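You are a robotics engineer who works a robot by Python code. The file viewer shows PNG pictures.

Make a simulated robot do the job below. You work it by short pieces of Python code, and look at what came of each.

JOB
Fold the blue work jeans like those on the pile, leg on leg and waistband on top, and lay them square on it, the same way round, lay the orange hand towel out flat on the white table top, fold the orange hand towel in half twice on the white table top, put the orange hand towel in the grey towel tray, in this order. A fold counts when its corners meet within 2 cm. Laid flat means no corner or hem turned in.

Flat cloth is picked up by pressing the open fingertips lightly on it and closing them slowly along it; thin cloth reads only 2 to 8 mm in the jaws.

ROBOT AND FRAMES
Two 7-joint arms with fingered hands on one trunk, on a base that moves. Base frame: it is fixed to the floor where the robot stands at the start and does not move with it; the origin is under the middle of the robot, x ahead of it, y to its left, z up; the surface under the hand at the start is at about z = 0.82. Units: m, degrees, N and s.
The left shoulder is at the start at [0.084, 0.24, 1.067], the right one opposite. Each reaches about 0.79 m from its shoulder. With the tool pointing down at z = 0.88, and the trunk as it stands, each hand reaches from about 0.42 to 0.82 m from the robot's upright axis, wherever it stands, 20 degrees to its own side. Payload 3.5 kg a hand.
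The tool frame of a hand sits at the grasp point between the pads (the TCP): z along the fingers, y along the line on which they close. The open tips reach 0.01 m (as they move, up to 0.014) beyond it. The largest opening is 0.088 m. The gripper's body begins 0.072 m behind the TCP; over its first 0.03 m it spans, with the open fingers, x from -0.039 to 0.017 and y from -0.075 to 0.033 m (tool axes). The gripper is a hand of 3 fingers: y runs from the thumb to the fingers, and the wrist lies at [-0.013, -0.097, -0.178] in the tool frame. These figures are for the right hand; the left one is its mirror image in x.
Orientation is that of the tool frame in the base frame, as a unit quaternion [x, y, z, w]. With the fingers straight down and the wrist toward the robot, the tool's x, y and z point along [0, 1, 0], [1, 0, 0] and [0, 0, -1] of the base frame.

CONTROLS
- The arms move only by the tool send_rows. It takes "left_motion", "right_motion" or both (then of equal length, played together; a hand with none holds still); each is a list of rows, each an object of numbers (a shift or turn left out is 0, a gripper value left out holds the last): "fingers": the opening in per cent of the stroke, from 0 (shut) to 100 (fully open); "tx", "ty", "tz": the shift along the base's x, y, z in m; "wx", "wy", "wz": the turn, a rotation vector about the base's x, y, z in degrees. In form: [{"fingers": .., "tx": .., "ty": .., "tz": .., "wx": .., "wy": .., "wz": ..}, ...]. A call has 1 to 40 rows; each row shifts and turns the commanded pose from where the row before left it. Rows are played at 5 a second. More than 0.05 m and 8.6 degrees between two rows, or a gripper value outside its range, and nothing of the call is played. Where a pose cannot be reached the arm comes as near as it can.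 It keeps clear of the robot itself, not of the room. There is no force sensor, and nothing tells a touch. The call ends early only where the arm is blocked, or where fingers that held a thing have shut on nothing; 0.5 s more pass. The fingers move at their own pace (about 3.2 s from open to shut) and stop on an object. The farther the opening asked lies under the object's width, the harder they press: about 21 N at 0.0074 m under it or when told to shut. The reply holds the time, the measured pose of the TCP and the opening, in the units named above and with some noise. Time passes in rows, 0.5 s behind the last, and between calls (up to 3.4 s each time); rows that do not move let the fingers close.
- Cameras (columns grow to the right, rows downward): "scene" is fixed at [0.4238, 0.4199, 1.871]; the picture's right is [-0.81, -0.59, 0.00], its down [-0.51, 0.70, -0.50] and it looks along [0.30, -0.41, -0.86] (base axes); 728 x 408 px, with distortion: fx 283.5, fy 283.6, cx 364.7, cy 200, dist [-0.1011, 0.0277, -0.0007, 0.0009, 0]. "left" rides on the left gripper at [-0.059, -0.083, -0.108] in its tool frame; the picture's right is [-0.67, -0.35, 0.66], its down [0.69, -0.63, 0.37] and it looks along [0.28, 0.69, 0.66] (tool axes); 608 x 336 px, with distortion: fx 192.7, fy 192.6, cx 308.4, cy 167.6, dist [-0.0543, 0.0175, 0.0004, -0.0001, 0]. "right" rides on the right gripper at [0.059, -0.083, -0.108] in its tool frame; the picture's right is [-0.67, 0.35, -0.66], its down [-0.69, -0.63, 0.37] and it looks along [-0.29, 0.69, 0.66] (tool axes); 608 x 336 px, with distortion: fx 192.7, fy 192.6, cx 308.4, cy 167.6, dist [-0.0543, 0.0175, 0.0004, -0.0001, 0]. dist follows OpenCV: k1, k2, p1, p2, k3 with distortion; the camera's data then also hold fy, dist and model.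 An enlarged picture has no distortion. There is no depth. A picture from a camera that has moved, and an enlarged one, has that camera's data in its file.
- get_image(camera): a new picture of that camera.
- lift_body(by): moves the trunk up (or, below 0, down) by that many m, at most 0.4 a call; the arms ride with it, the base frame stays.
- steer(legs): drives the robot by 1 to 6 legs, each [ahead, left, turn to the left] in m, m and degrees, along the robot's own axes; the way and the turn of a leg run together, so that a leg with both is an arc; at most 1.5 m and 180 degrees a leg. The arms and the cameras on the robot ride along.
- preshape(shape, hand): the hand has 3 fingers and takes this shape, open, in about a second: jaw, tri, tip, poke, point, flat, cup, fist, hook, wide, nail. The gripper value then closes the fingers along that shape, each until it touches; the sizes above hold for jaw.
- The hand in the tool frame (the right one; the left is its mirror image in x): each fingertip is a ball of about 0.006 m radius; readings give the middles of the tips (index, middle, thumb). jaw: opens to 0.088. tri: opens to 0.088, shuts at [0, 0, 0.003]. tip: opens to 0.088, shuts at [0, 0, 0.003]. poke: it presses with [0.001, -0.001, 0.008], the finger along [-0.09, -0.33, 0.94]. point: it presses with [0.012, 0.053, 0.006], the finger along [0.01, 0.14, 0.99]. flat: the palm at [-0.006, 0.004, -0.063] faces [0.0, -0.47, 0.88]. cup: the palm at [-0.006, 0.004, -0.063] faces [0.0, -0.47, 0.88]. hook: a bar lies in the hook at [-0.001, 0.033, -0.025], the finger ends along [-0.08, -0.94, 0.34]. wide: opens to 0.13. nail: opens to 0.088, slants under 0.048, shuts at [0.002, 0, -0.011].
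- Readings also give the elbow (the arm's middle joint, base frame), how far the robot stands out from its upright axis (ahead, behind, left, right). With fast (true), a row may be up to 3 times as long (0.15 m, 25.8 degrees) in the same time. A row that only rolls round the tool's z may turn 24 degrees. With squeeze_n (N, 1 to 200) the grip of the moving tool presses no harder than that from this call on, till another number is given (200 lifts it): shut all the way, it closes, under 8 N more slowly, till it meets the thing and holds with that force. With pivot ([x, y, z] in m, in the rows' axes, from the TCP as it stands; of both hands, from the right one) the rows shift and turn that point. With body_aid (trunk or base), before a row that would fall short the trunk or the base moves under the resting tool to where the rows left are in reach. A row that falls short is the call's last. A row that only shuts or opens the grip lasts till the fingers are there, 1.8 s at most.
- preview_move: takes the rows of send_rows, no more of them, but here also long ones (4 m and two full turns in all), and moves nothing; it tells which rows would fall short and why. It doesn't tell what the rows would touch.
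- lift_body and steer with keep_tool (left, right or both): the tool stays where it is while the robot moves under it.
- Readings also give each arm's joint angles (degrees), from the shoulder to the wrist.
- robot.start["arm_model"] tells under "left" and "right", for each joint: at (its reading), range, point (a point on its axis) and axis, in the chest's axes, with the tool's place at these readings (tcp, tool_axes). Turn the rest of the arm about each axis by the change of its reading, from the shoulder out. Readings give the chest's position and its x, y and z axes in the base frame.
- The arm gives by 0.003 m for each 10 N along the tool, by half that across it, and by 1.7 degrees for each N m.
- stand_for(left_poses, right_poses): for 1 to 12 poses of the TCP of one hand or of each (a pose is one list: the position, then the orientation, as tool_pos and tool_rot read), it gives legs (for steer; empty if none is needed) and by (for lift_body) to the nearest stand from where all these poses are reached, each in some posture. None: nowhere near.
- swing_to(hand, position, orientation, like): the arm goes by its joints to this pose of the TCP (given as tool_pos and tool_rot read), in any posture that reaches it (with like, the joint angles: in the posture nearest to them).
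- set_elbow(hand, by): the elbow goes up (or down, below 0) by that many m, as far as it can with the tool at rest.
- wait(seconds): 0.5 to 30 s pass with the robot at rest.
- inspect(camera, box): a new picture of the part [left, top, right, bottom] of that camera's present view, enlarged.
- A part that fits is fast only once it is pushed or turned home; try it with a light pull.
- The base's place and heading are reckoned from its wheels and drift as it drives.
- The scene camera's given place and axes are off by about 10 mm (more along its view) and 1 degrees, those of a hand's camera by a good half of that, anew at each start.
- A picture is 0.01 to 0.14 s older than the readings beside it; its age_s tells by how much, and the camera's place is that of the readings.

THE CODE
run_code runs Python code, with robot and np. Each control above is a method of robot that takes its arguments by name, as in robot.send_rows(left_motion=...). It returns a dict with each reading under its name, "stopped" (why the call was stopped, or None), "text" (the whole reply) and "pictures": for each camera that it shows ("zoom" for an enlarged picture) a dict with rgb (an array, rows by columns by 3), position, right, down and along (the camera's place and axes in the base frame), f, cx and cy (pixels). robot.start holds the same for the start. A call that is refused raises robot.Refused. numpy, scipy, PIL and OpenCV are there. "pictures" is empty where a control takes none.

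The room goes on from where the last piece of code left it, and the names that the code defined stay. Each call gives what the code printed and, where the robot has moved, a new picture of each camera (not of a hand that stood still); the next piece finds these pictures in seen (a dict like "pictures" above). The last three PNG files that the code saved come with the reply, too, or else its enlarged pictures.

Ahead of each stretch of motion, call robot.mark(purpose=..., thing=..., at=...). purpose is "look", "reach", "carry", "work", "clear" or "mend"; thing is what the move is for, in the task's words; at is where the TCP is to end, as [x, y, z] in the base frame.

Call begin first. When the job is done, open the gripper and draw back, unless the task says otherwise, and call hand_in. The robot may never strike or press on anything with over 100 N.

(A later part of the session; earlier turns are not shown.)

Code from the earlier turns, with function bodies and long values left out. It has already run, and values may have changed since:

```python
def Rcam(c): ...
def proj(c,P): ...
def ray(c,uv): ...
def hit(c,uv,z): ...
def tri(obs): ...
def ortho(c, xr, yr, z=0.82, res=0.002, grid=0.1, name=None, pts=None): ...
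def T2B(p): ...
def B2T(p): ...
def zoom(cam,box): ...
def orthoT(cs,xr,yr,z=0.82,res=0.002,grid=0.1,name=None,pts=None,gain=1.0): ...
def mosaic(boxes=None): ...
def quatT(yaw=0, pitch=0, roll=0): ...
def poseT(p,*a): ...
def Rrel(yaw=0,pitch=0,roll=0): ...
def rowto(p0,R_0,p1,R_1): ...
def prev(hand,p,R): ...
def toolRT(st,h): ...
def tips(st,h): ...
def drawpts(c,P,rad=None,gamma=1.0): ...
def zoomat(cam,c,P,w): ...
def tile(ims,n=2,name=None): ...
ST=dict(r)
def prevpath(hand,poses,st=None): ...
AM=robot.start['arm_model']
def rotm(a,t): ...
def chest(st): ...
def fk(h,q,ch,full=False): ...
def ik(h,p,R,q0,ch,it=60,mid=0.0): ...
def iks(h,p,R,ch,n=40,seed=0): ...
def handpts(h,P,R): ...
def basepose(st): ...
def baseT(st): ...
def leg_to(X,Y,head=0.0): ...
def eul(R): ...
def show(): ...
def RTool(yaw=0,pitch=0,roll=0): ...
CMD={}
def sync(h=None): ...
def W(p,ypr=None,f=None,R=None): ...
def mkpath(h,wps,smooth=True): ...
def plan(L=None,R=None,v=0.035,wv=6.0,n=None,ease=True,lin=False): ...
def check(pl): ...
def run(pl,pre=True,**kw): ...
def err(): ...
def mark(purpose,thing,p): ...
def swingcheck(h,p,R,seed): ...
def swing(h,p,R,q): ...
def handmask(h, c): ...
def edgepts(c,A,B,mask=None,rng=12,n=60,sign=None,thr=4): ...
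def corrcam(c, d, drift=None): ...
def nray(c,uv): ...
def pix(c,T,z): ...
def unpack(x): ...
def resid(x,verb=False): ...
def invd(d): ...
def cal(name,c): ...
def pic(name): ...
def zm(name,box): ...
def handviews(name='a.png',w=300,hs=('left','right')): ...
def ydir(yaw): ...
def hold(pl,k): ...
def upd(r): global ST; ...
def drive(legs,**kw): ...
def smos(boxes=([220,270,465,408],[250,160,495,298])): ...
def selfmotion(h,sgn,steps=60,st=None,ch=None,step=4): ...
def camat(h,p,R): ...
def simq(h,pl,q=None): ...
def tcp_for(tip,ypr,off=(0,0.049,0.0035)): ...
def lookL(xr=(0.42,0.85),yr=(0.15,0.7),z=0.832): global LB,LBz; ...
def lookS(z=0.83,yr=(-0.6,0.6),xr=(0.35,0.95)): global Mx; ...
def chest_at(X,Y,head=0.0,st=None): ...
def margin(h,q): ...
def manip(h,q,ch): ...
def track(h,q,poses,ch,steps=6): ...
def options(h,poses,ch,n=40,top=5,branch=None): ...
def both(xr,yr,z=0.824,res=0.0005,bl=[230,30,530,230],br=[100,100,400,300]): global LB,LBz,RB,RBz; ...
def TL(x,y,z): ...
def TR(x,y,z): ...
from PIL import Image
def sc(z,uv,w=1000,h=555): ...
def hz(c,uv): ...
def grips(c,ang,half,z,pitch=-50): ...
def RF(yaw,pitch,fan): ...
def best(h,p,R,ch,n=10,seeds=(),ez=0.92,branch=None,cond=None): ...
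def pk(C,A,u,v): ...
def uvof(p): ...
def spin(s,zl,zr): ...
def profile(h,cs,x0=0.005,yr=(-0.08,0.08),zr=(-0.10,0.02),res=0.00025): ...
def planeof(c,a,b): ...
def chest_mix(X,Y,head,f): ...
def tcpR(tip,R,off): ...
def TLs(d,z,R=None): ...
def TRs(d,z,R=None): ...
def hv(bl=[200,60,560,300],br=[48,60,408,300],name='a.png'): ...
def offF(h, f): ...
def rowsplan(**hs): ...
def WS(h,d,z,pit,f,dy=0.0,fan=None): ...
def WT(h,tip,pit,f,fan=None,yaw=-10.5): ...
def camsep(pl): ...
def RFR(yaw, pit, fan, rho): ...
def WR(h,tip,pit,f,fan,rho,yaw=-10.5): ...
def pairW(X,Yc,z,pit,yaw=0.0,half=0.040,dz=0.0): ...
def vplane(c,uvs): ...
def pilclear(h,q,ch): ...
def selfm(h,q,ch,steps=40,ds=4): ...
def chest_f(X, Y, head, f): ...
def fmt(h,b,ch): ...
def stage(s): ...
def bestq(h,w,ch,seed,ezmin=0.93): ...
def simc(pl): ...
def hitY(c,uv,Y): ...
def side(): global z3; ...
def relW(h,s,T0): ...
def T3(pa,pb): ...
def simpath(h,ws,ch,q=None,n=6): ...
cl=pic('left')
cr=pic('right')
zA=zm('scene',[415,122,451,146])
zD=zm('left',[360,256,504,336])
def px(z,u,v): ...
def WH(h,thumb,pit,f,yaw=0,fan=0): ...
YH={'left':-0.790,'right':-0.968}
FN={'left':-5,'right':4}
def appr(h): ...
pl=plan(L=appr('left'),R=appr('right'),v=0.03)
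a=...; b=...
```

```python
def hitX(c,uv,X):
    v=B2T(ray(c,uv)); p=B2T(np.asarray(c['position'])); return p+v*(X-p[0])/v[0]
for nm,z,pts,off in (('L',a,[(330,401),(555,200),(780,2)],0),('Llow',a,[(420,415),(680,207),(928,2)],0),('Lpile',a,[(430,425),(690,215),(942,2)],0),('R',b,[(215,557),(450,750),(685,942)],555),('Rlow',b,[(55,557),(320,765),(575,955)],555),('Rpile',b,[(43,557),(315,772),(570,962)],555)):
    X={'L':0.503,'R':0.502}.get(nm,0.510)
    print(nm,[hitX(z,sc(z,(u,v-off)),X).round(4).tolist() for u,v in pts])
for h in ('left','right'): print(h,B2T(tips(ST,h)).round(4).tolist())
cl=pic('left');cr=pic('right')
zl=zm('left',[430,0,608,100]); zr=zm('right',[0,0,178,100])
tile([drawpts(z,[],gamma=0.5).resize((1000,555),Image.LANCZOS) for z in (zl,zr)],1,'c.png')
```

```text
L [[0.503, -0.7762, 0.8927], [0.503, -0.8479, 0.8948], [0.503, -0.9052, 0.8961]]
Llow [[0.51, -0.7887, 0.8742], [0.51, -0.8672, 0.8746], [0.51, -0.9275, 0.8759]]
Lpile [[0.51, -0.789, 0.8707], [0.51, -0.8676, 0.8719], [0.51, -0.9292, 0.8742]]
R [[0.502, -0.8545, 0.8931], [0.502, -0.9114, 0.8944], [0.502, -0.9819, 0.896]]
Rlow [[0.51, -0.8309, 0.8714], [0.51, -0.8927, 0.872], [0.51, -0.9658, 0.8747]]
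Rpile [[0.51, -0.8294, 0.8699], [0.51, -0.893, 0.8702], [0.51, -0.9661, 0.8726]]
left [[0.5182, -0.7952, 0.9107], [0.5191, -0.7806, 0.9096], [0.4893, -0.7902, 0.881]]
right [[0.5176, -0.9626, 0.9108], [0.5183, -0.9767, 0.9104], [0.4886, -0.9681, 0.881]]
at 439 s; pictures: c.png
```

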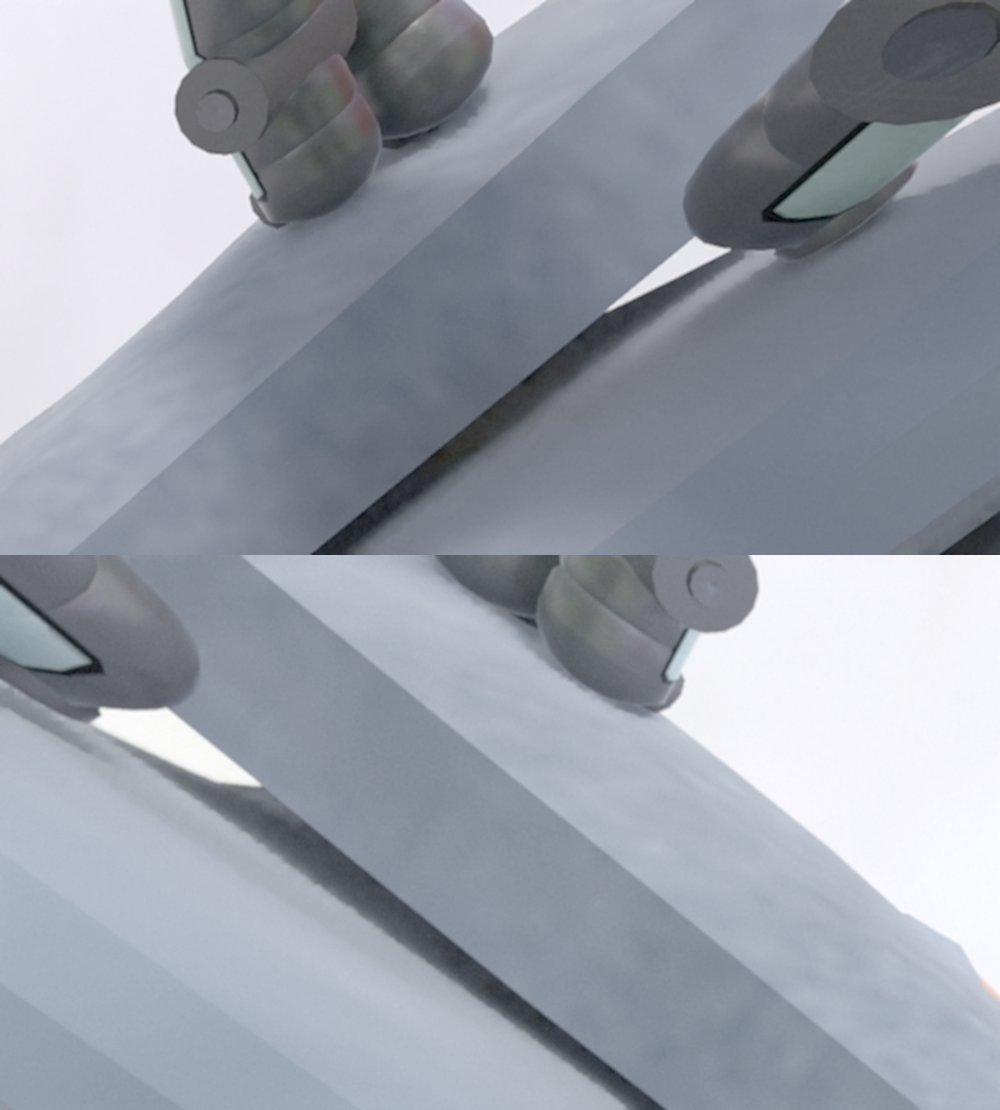

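```python
def cl_(h,s):
    f=33*(1-s); d=0.0132+0.0868*f/100; pit=46+1*s
    Xf=0.519+0.002*s
    zt=0.880-0.003*min(1,s*3)+0.002*max(0,s-0.7)/0.3
    return WH(h,[Xf-d*np.cos(np.radians(pit))-0.002*s,YH[h],zt],pit,f,0,FN[h])
ss=np.linspace(0,1,11)[1:]
pl=hold(rowsplan(left=[cl_('left',s) for s in ss],right=[cl_('right',s) for s in ss]),3)
mark('reach','blue work jeans',B2T(pl['right']['p'][-1]))
r=run(pl,squeeze_n=14); show(); err()
for h in ('left','right'): print(h,B2T(tips(ST,h)).round(4).tolist())
a,b=hv([200,100,500,266],[108,100,408,266]); side()
zl=zm('left',[430,0,608,100]); zr=zm('right',[0,0,178,100])
tile([drawpts(z,[],gamma=0.5).resize((800,450),Image.LANCZOS) for z in (zl,zr)],2,'c.png')
```

```text
t 441.7 base (array([-0.0666, -0.7007]), np.float64(-0.6)) chest z 1.1286
left [ 0.5111 -0.7898  0.8869] ypr [-3.8 47.2 -3.5] gap 0.0116 q [86, 16, -96, 88, 25, -106, 150] elb [ 0.31 -0.5   1.06] 
    tips [[-0.005, 0.0099, 0.0028], [0.0087, 0.011, 0.0019], [-0.0008, -0.0063, -0.0002]]
right [ 0.5106 -0.9677  0.8879] ypr [ 3.  47.2  2.9] gap 0.0108 q [14, 26, -6, 113, 6, -38, 42] elb [ 0.05 -1.07  0.85] 
    tips [[0.0049, 0.01, 0.0019], [-0.0092, 0.0114, 0.0028], [0.002, -0.0037, -0.0003]]
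left meas-cmd mm [-1.8  0.   1.1]
right meas-cmd mm [-2.3  0.4  2.1]
left [[0.5196, -0.795, 0.8926], [0.5206, -0.7813, 0.8931], [0.5066, -0.7905, 0.8825]]
right [[0.5186, -0.9627, 0.8942], [0.5209, -0.9767, 0.8939], [0.5078, -0.9658, 0.8855]]
at 442 s; pictures: scene, right, left, a.png, b.png, c.png
```

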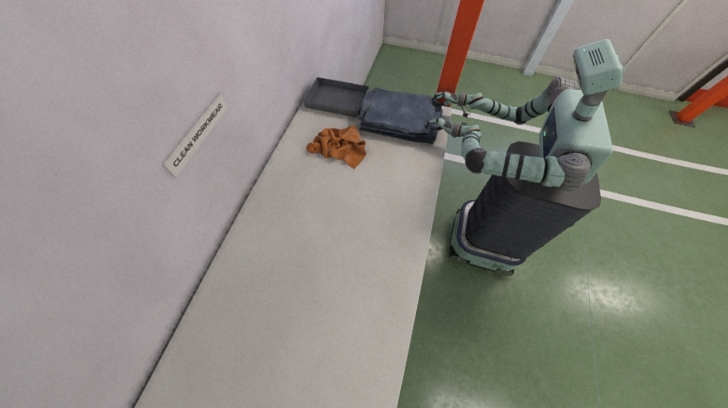

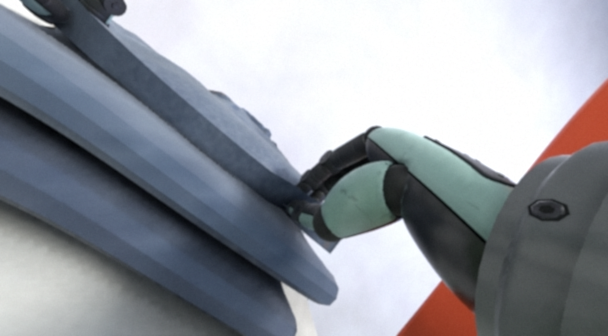

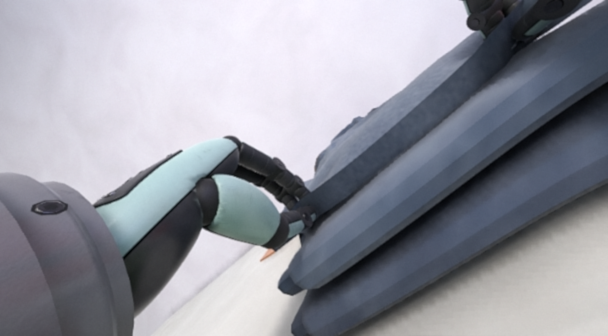

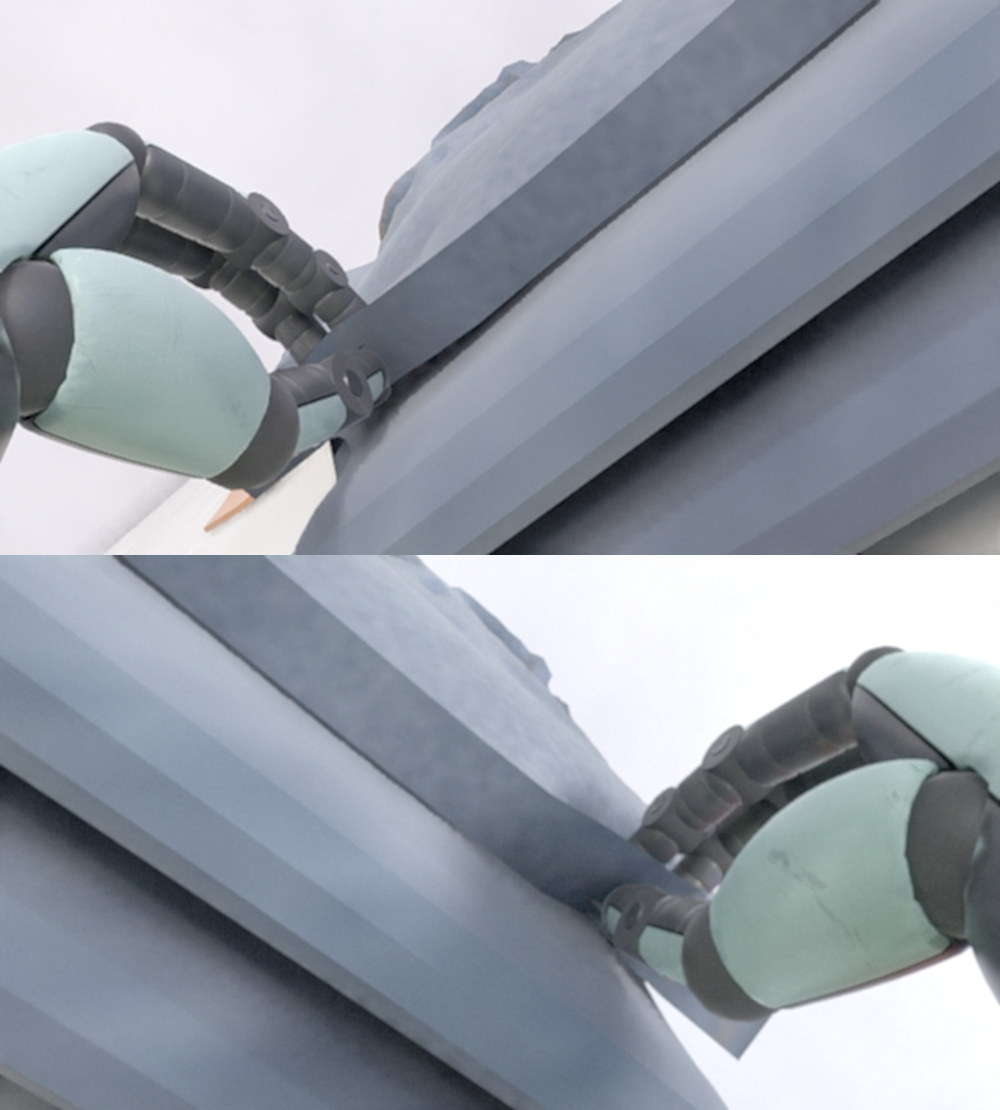

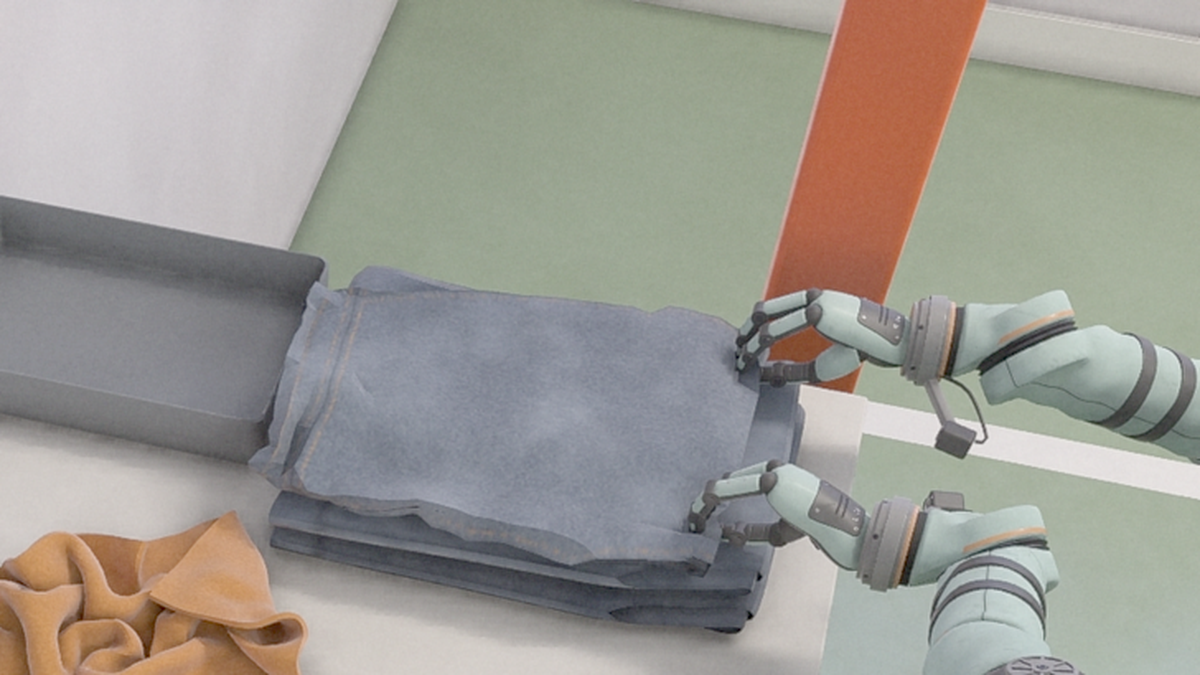

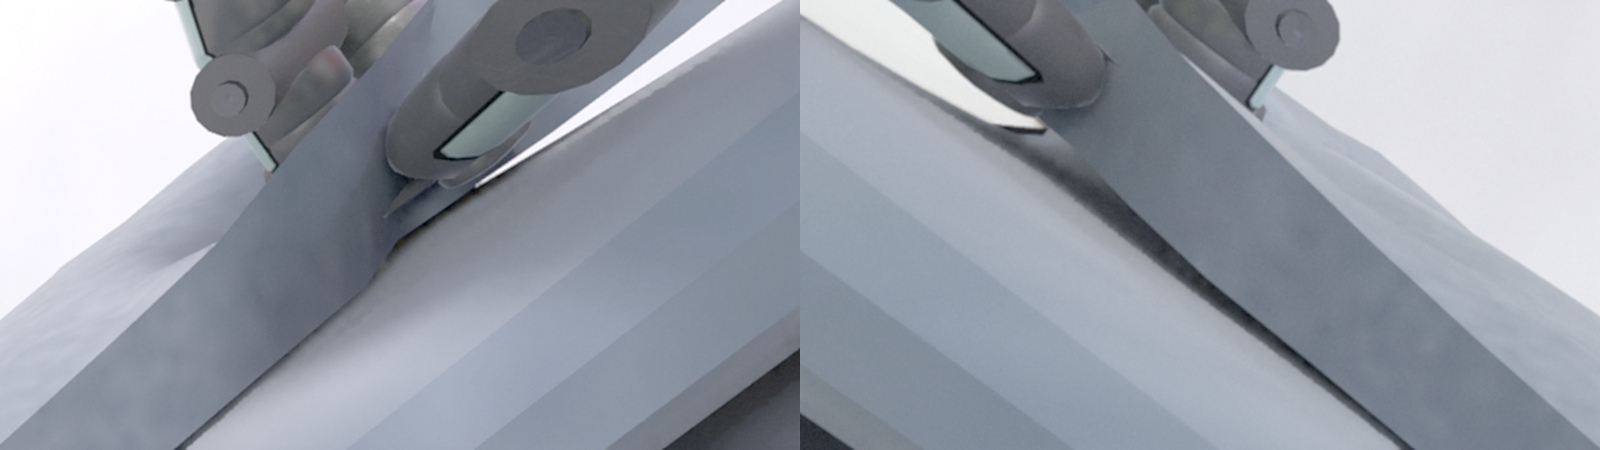

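```python
zB0=zm('scene',[352,80,388,104]); zC0=zm('scene',[350,104,386,128])
def pw(h,X,z,pit,f=None): return W([X,YH[h],z],R=RF(0,pit,FN[h]),f=f)
pl=plan(L=[pw('left',0.507,0.897,38),pw('left',0.491,0.903,30)],R=[pw('right',0.507,0.897,38),pw('right',0.491,0.903,30)],n=7)
mark('carry','blue work jeans',[0.478,-0.968,0.89])
r=run(pl); show(); err()
zB=zm('scene',[352,80,388,104]); zC=zm('scene',[350,104,386,128])
tile([drawpts(z,[],gamma=0.5).resize((800,450),Image.LANCZOS) for z in (zB0,zC0,zB,zC)],2,'c.png')
a,b=hv([200,40,560,266],[48,40,408,266]); side()
```

```text
t 443.5 base (array([-0.0666, -0.7006]), np.float64(-0.6)) chest z 1.1292
left [ 0.4919 -0.79    0.9019] ypr [-2.8 30.3 -4.2] gap 0.0099 q [90, 21, -88, 96, 44, -103, 141] elb [ 0.31 -0.48  1.09] 
    tips [[-0.0051, 0.0092, 0.0017], [0.0099, 0.0097, 0.0011], [-0.0005, -0.0041, 0.0012]]
right [ 0.4909 -0.9678  0.903 ] ypr [ 2.2 30.3  3.6] gap 0.0106 q [20, 33, -5, 121, 32, -70, 48] elb [ 0.08 -1.1   0.88] 
    tips [[0.0049, 0.01, 0.0019], [-0.009, 0.0114, 0.0021], [0.002, -0.0037, -0.0003]]
left meas-cmd mm [ 0.9 -0.  -1.1]
right meas-cmd mm [-0.1  0.2  0. ]
at 444 s; pictures: scene, right, left, c.png, a.png, b.png
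```

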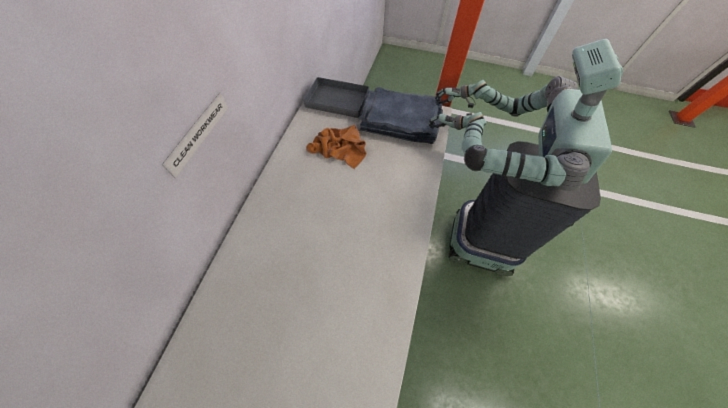

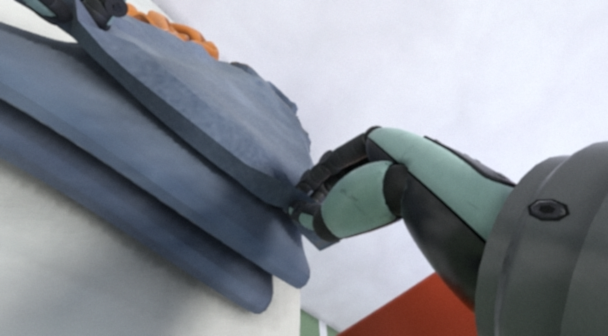

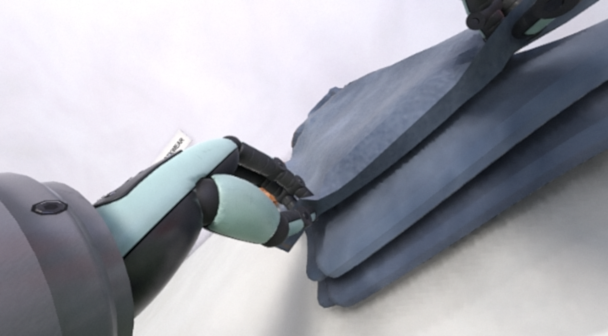

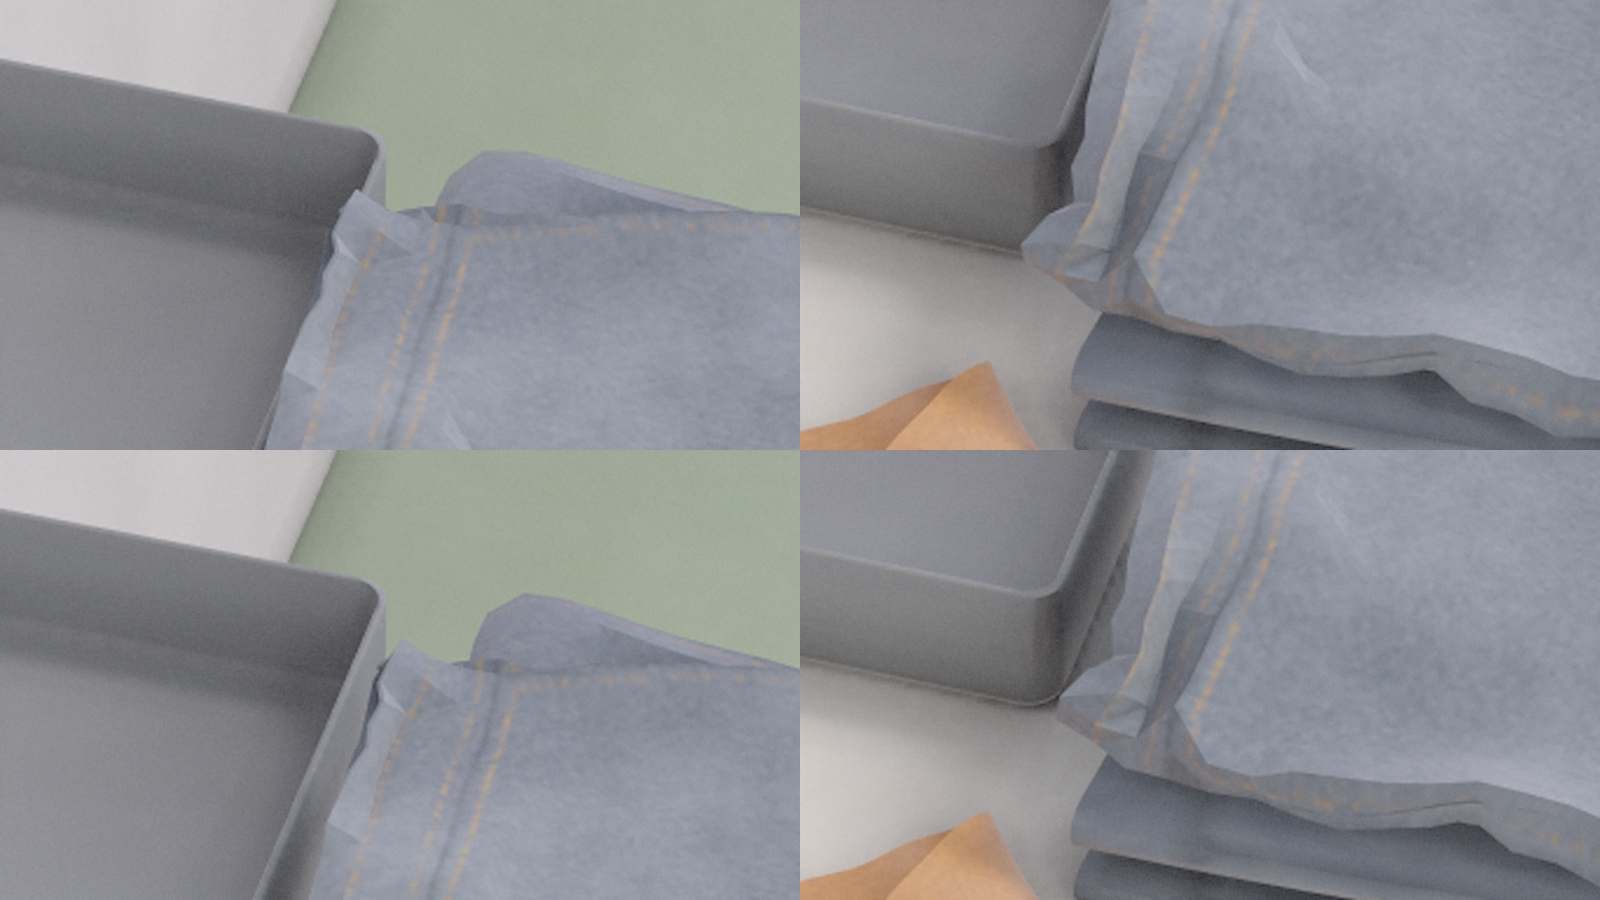

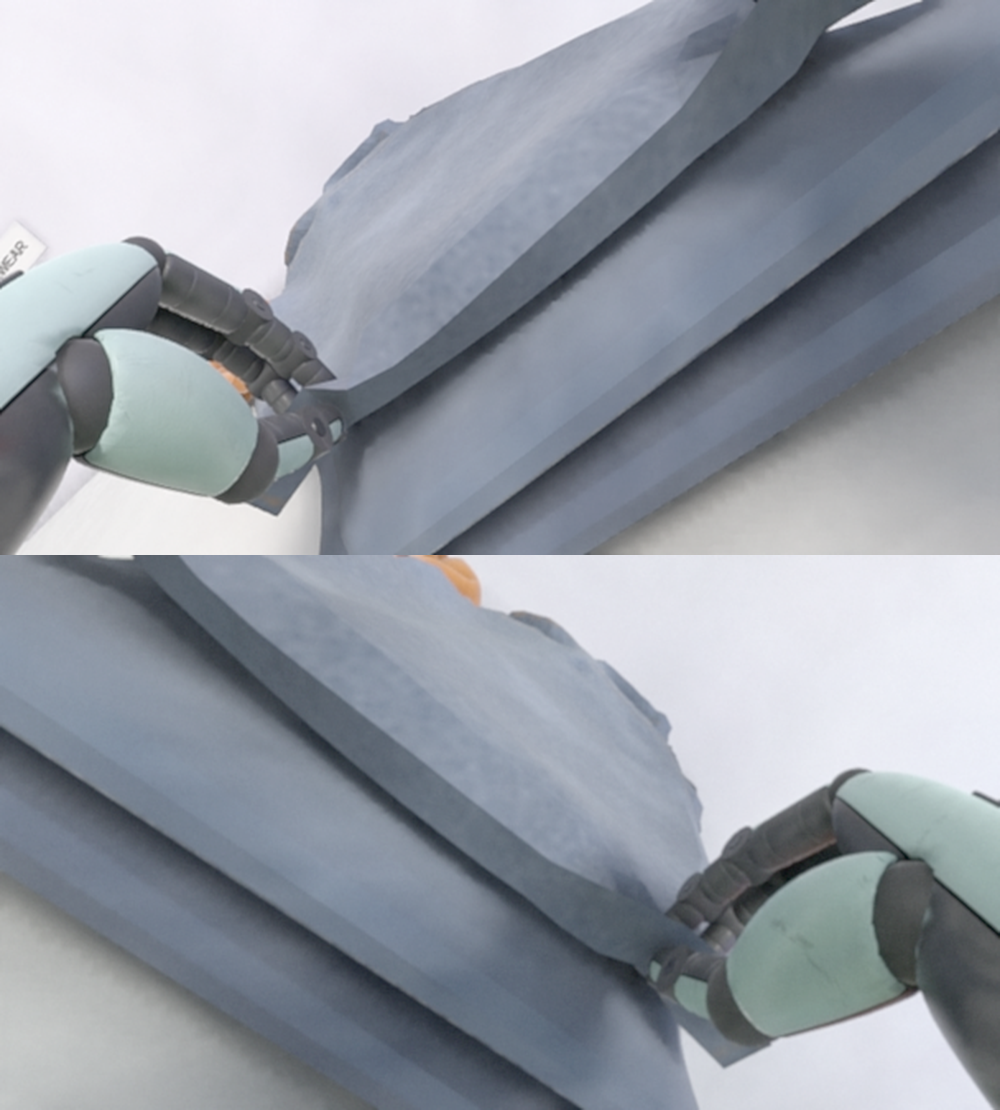

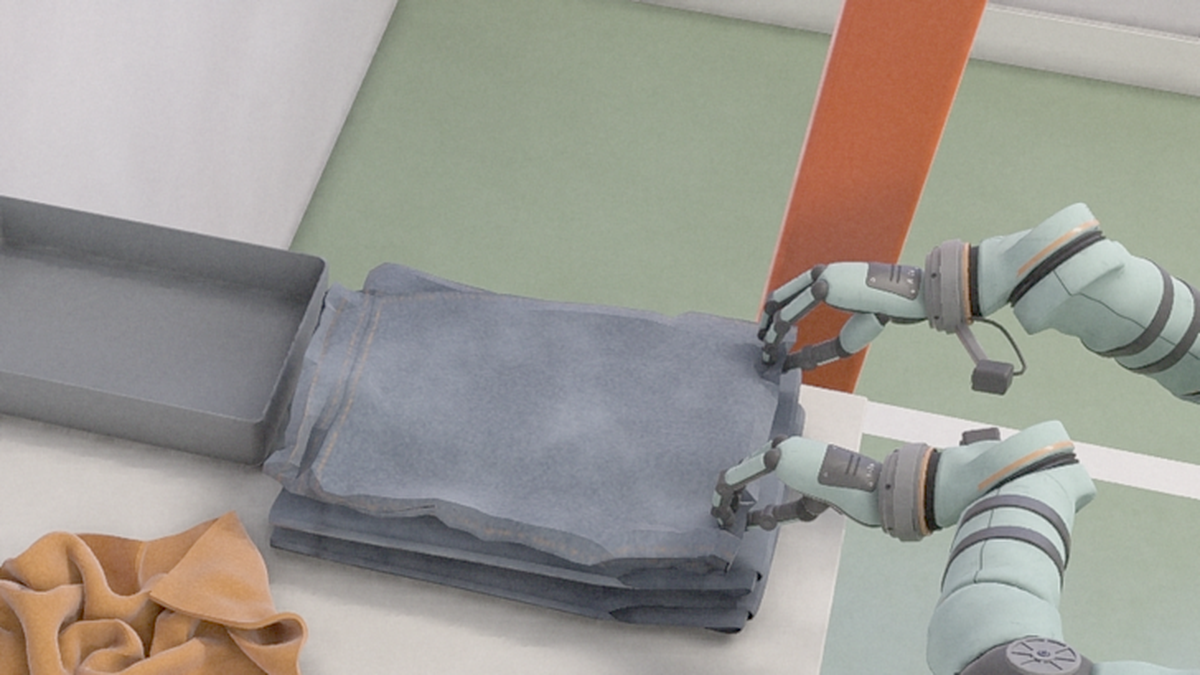

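```python
pl=plan(L=[pw('left',0.470,0.903,30),pw('left',0.4715,0.896,37),pw('left',0.476,0.8885,44)],R=[pw('right',0.470,0.903,30),pw('right',0.4715,0.896,37),pw('right',0.476,0.8885,44)],n=10,lin=True)
print(check(pl))
r=run(pl); show(); err()
zB=zm('scene',[352,80,388,104]); zC=zm('scene',[350,104,386,128])
tile([drawpts(z,[],gamma=0.5).resize((800,450),Image.LANCZOS) for z in (zB0,zC0,zB,zC)],2,'c.png')
a,b=hv([200,40,560,266],[48,40,408,266]); side()
```

```text
['every row is in reach']
t 446.0 base (array([-0.0666, -0.7007]), np.float64(-0.6)) chest z 1.1287
left [ 0.4744 -0.7901  0.8887] ypr [-3.7 44.3 -3.8] gap 0.0068 q [83, 17, -92, 96, 28, -114, 149] elb [ 0.3  -0.49  1.04] 
    tips [[-0.0037, 0.0089, 0.0028], [0.0089, 0.0079, 0.0017], [0.0, -0.005, 0.0015]]
right [ 0.474  -0.9677  0.8895] ypr [ 2.8 43.9  2.8] gap 0.0106 q [9, 28, -6, 121, 11, -45, 43] elb [ 0.02 -1.08  0.86] 
    tips [[0.0055, 0.0095, 0.0019], [-0.009, 0.0114, 0.0021], [0.002, -0.0037, -0.0003]]
left meas-cmd mm [-1.6 -0.1  0.2]
right meas-cmd mm [-2.   0.3  1. ]
at 446 s; pictures: scene, right, left, c.png, a.png, b.png
```

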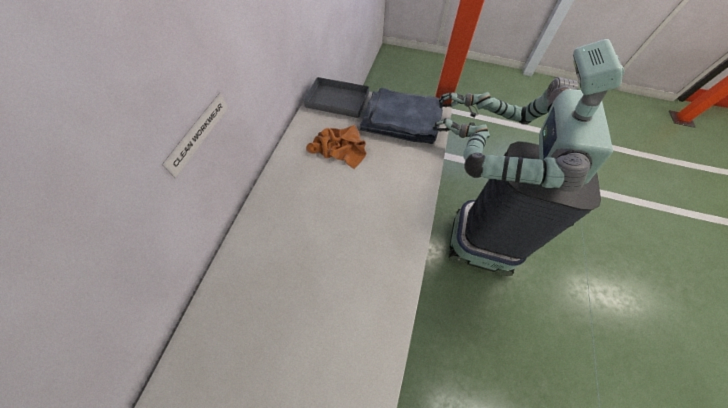

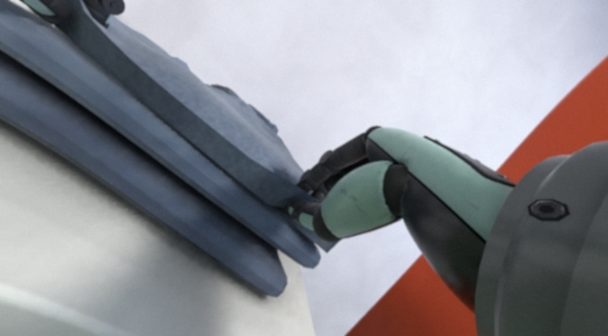

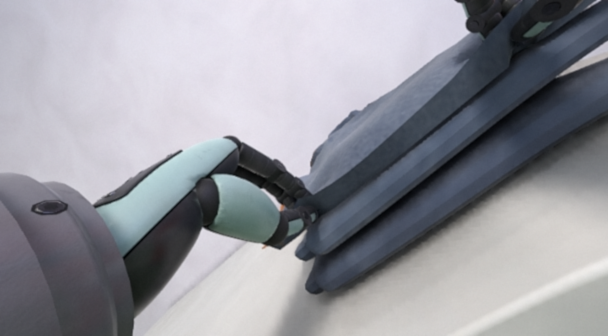

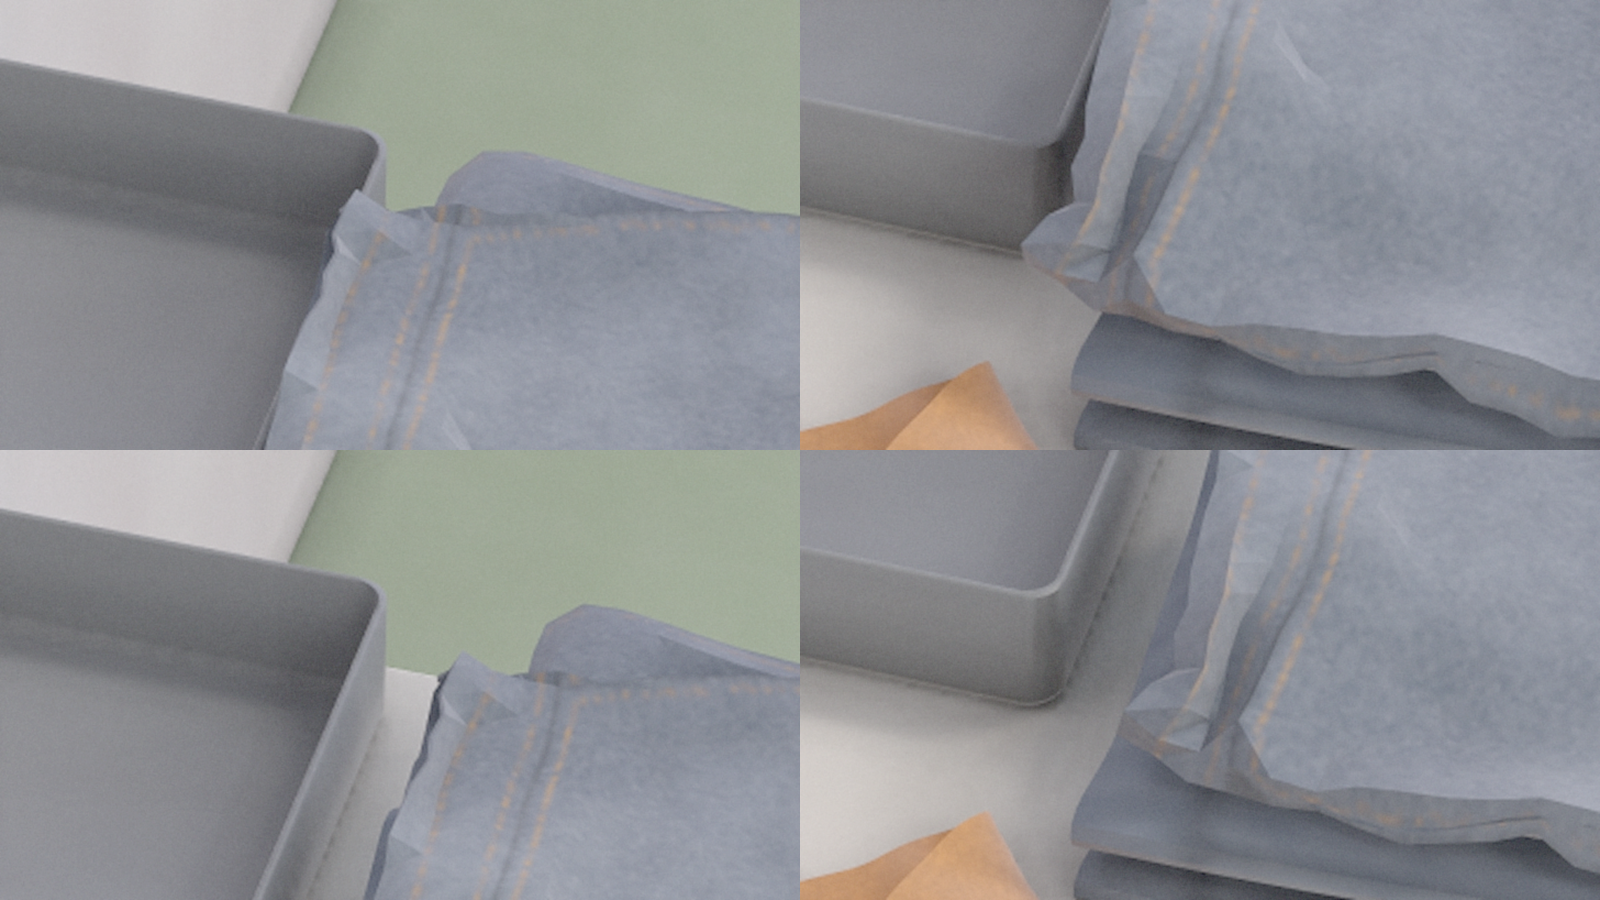

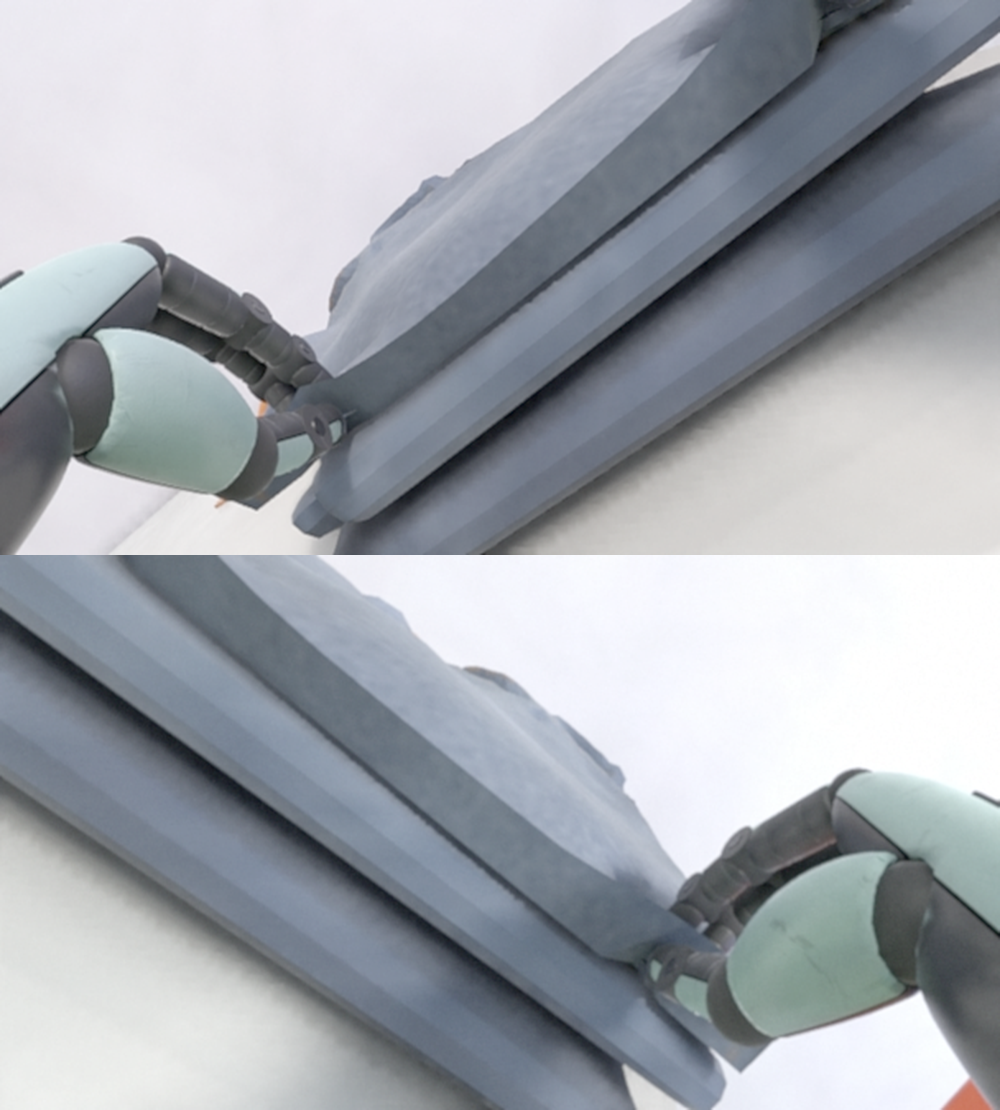

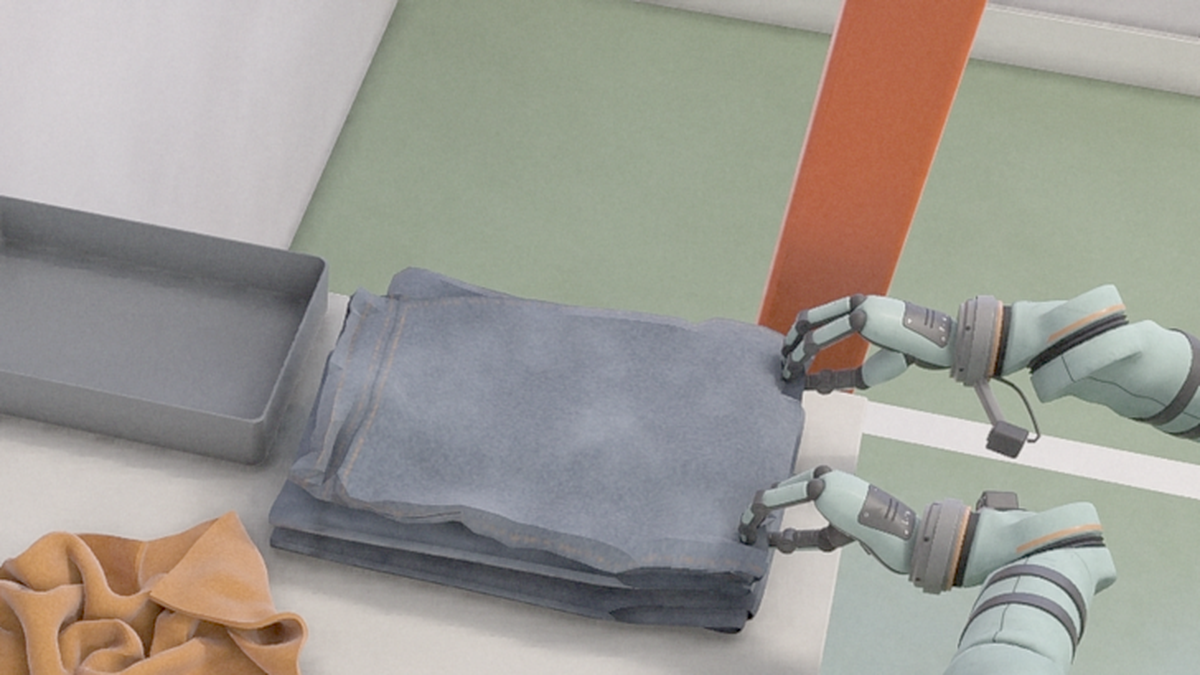

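```python
def op_(h,s):
    f=34*s; d=0.0132+0.0868*f/100; pit=44
    return WH(h,[0.4725-0.018*s,YH[h],0.8815-0.001*s],pit,f,0,FN[h])
ss=np.linspace(0,1,7)[1:]
pl=rowsplan(left=[op_('left',s) for s in ss],right=[op_('right',s) for s in ss])
mark('clear','blue work jeans',[0.48,-0.955,0.99])
r=run(pl)
pl=plan(L=[W([0.458,-0.788,0.925],R=RF(0,38,-5),f=34),W([0.49,-0.765,0.985],R=RF(2,20,-5),f=25)],R=[W([0.458,-0.966,0.925],R=RF(0,38,4),f=34),W([0.50,-0.94,0.985],R=RF(2,20,4),f=25)],v=0.025)
print(check(pl),camsep(pl),[s[0] for s in simc(pl)])
r=run(pl); show()
cl=pic('left');cr=pic('right')
tile([drawpts(z,[],gamma=0.6).resize((1000,555),Image.LANCZOS) for z in (cl,cr)],1,'a.png'); side()
```

```text
['every row is in reach'] [0.078, 0.077, 0.077, 0.076, 0.076, 0.075, 0.075] [np.float64(0.181), np.float64(0.18), np.float64(0.185), np.float64(0.185), np.float64(0.19), np.float64(0.185), np.float64(0.182)]
t 449.7 base (array([-0.0666, -0.7007]), np.float64(-0.6)) chest z 1.1284
left [ 0.49   -0.7644  0.9854] ypr [ 0.4 20.3 -4.8] gap 0.0203 q [90, 27, -70, 102, 63, -111, 130] elb [ 0.32 -0.45  1.11] 
    tips [[-0.0046, 0.0165, 0.0036], [0.0094, 0.0167, 0.0037], [0.0005, -0.0181, 0.0033]]
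right [ 0.499  -0.9398  0.9851] ypr [ 3.6 20.1  3.8] gap 0.0232 q [39, 34, -3, 120, 57, -104, 60] elb [ 0.17 -1.09  0.92] 
    tips [[0.0046, 0.0168, 0.0025], [-0.0088, 0.0173, 0.0027], [-0.0004, -0.0176, 0.0023]]
at 450 s; pictures: scene, right, left, a.png, b.png
```

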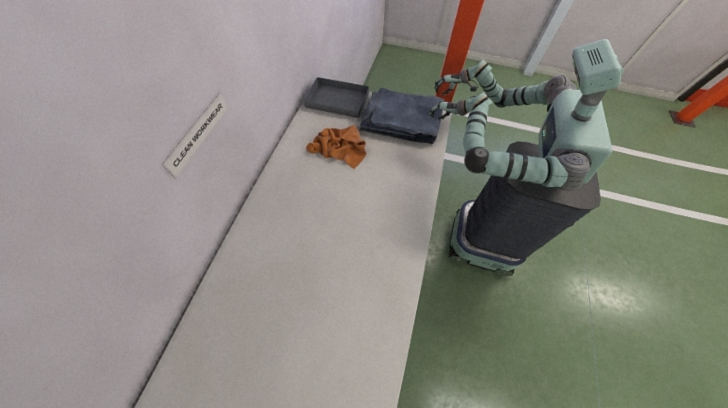

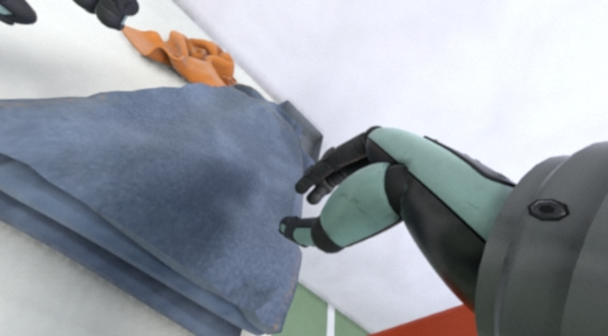

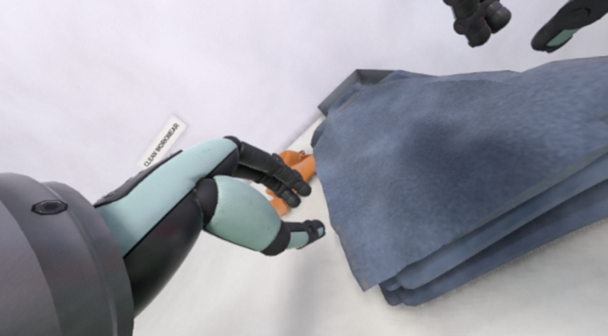

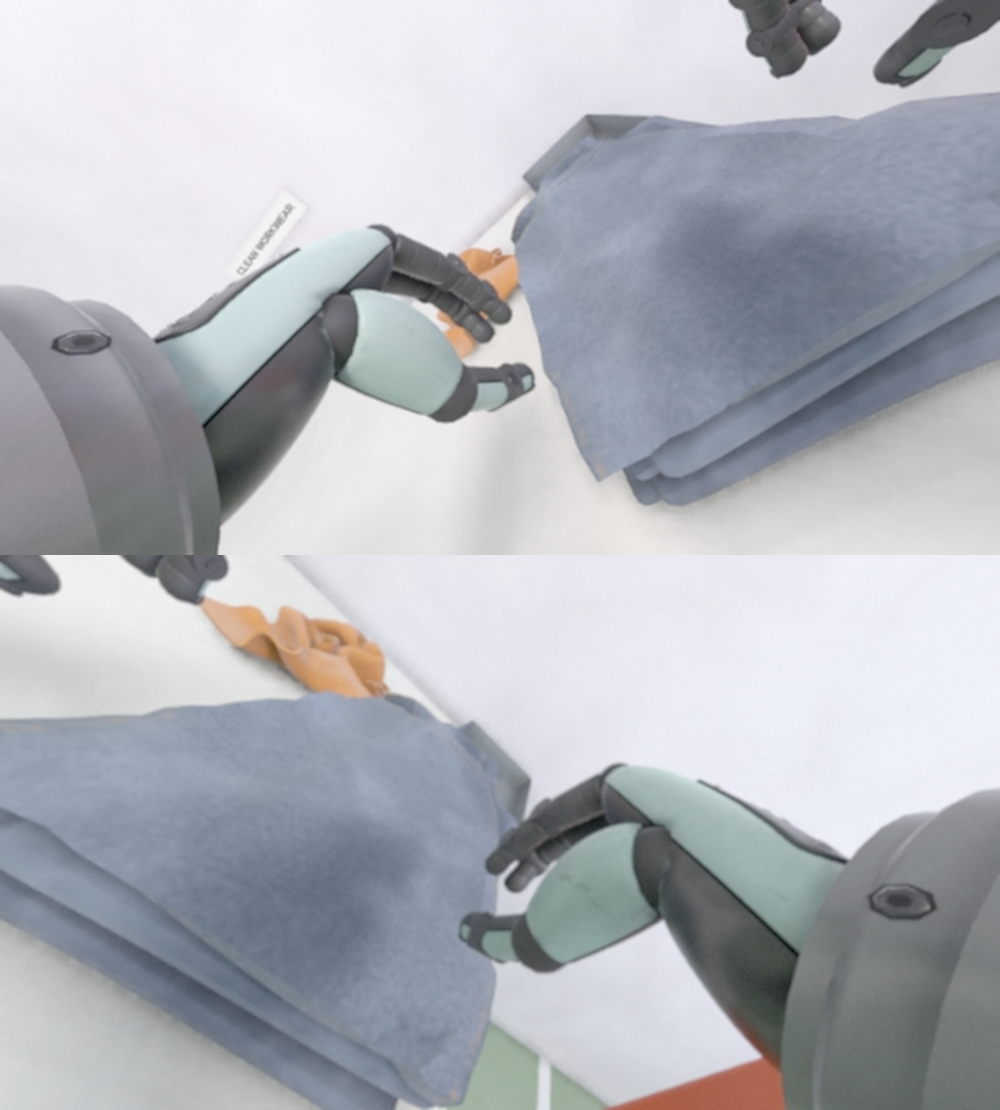

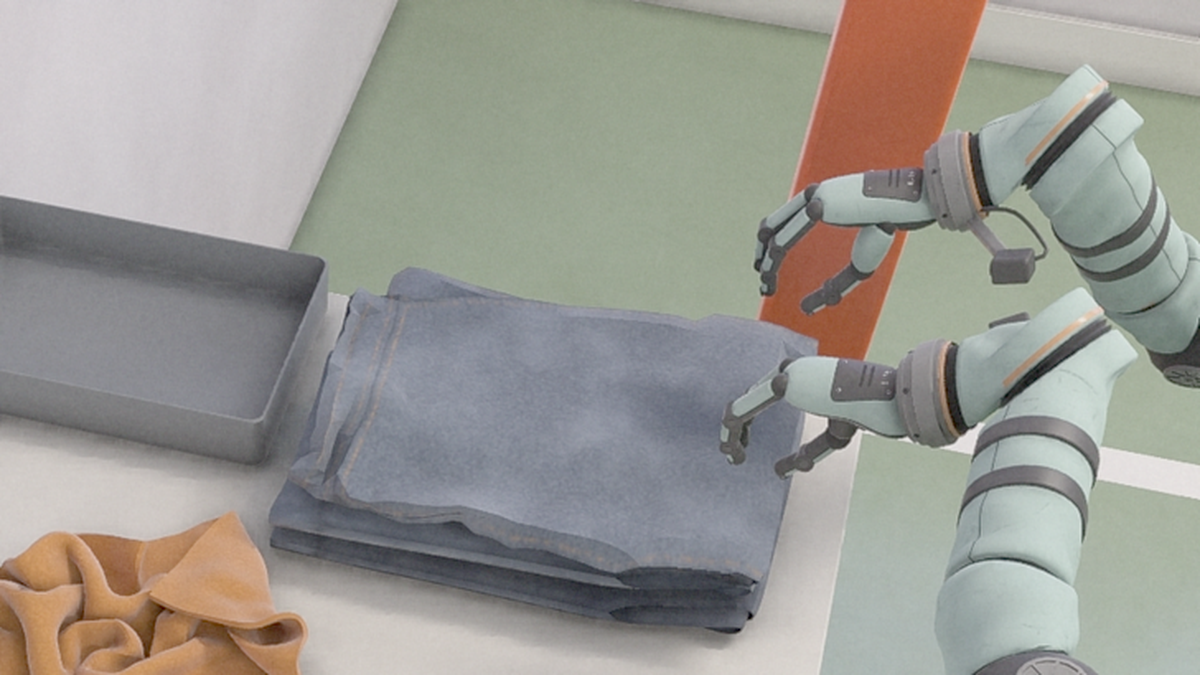

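```python
zT=zm('scene',[295,118,385,175])
drawpts(zT,[],gamma=0.7).resize((1456,818),Image.LANCZOS).save('c.png')
zr=zm('right',[110,10,250,90]); drawpts(zr,[],gamma=0.8).resize((1216,672),Image.LANCZOS).save('a.png')
orthoT([pic('scene'),zT],(0.70,1.12),(-0.82,-0.42),z=0.83,res=0.0005,grid=0.05,name='b.png',gain=1.2)
```

```text
at 450 s; pictures: c.png, a.png, b.png
```

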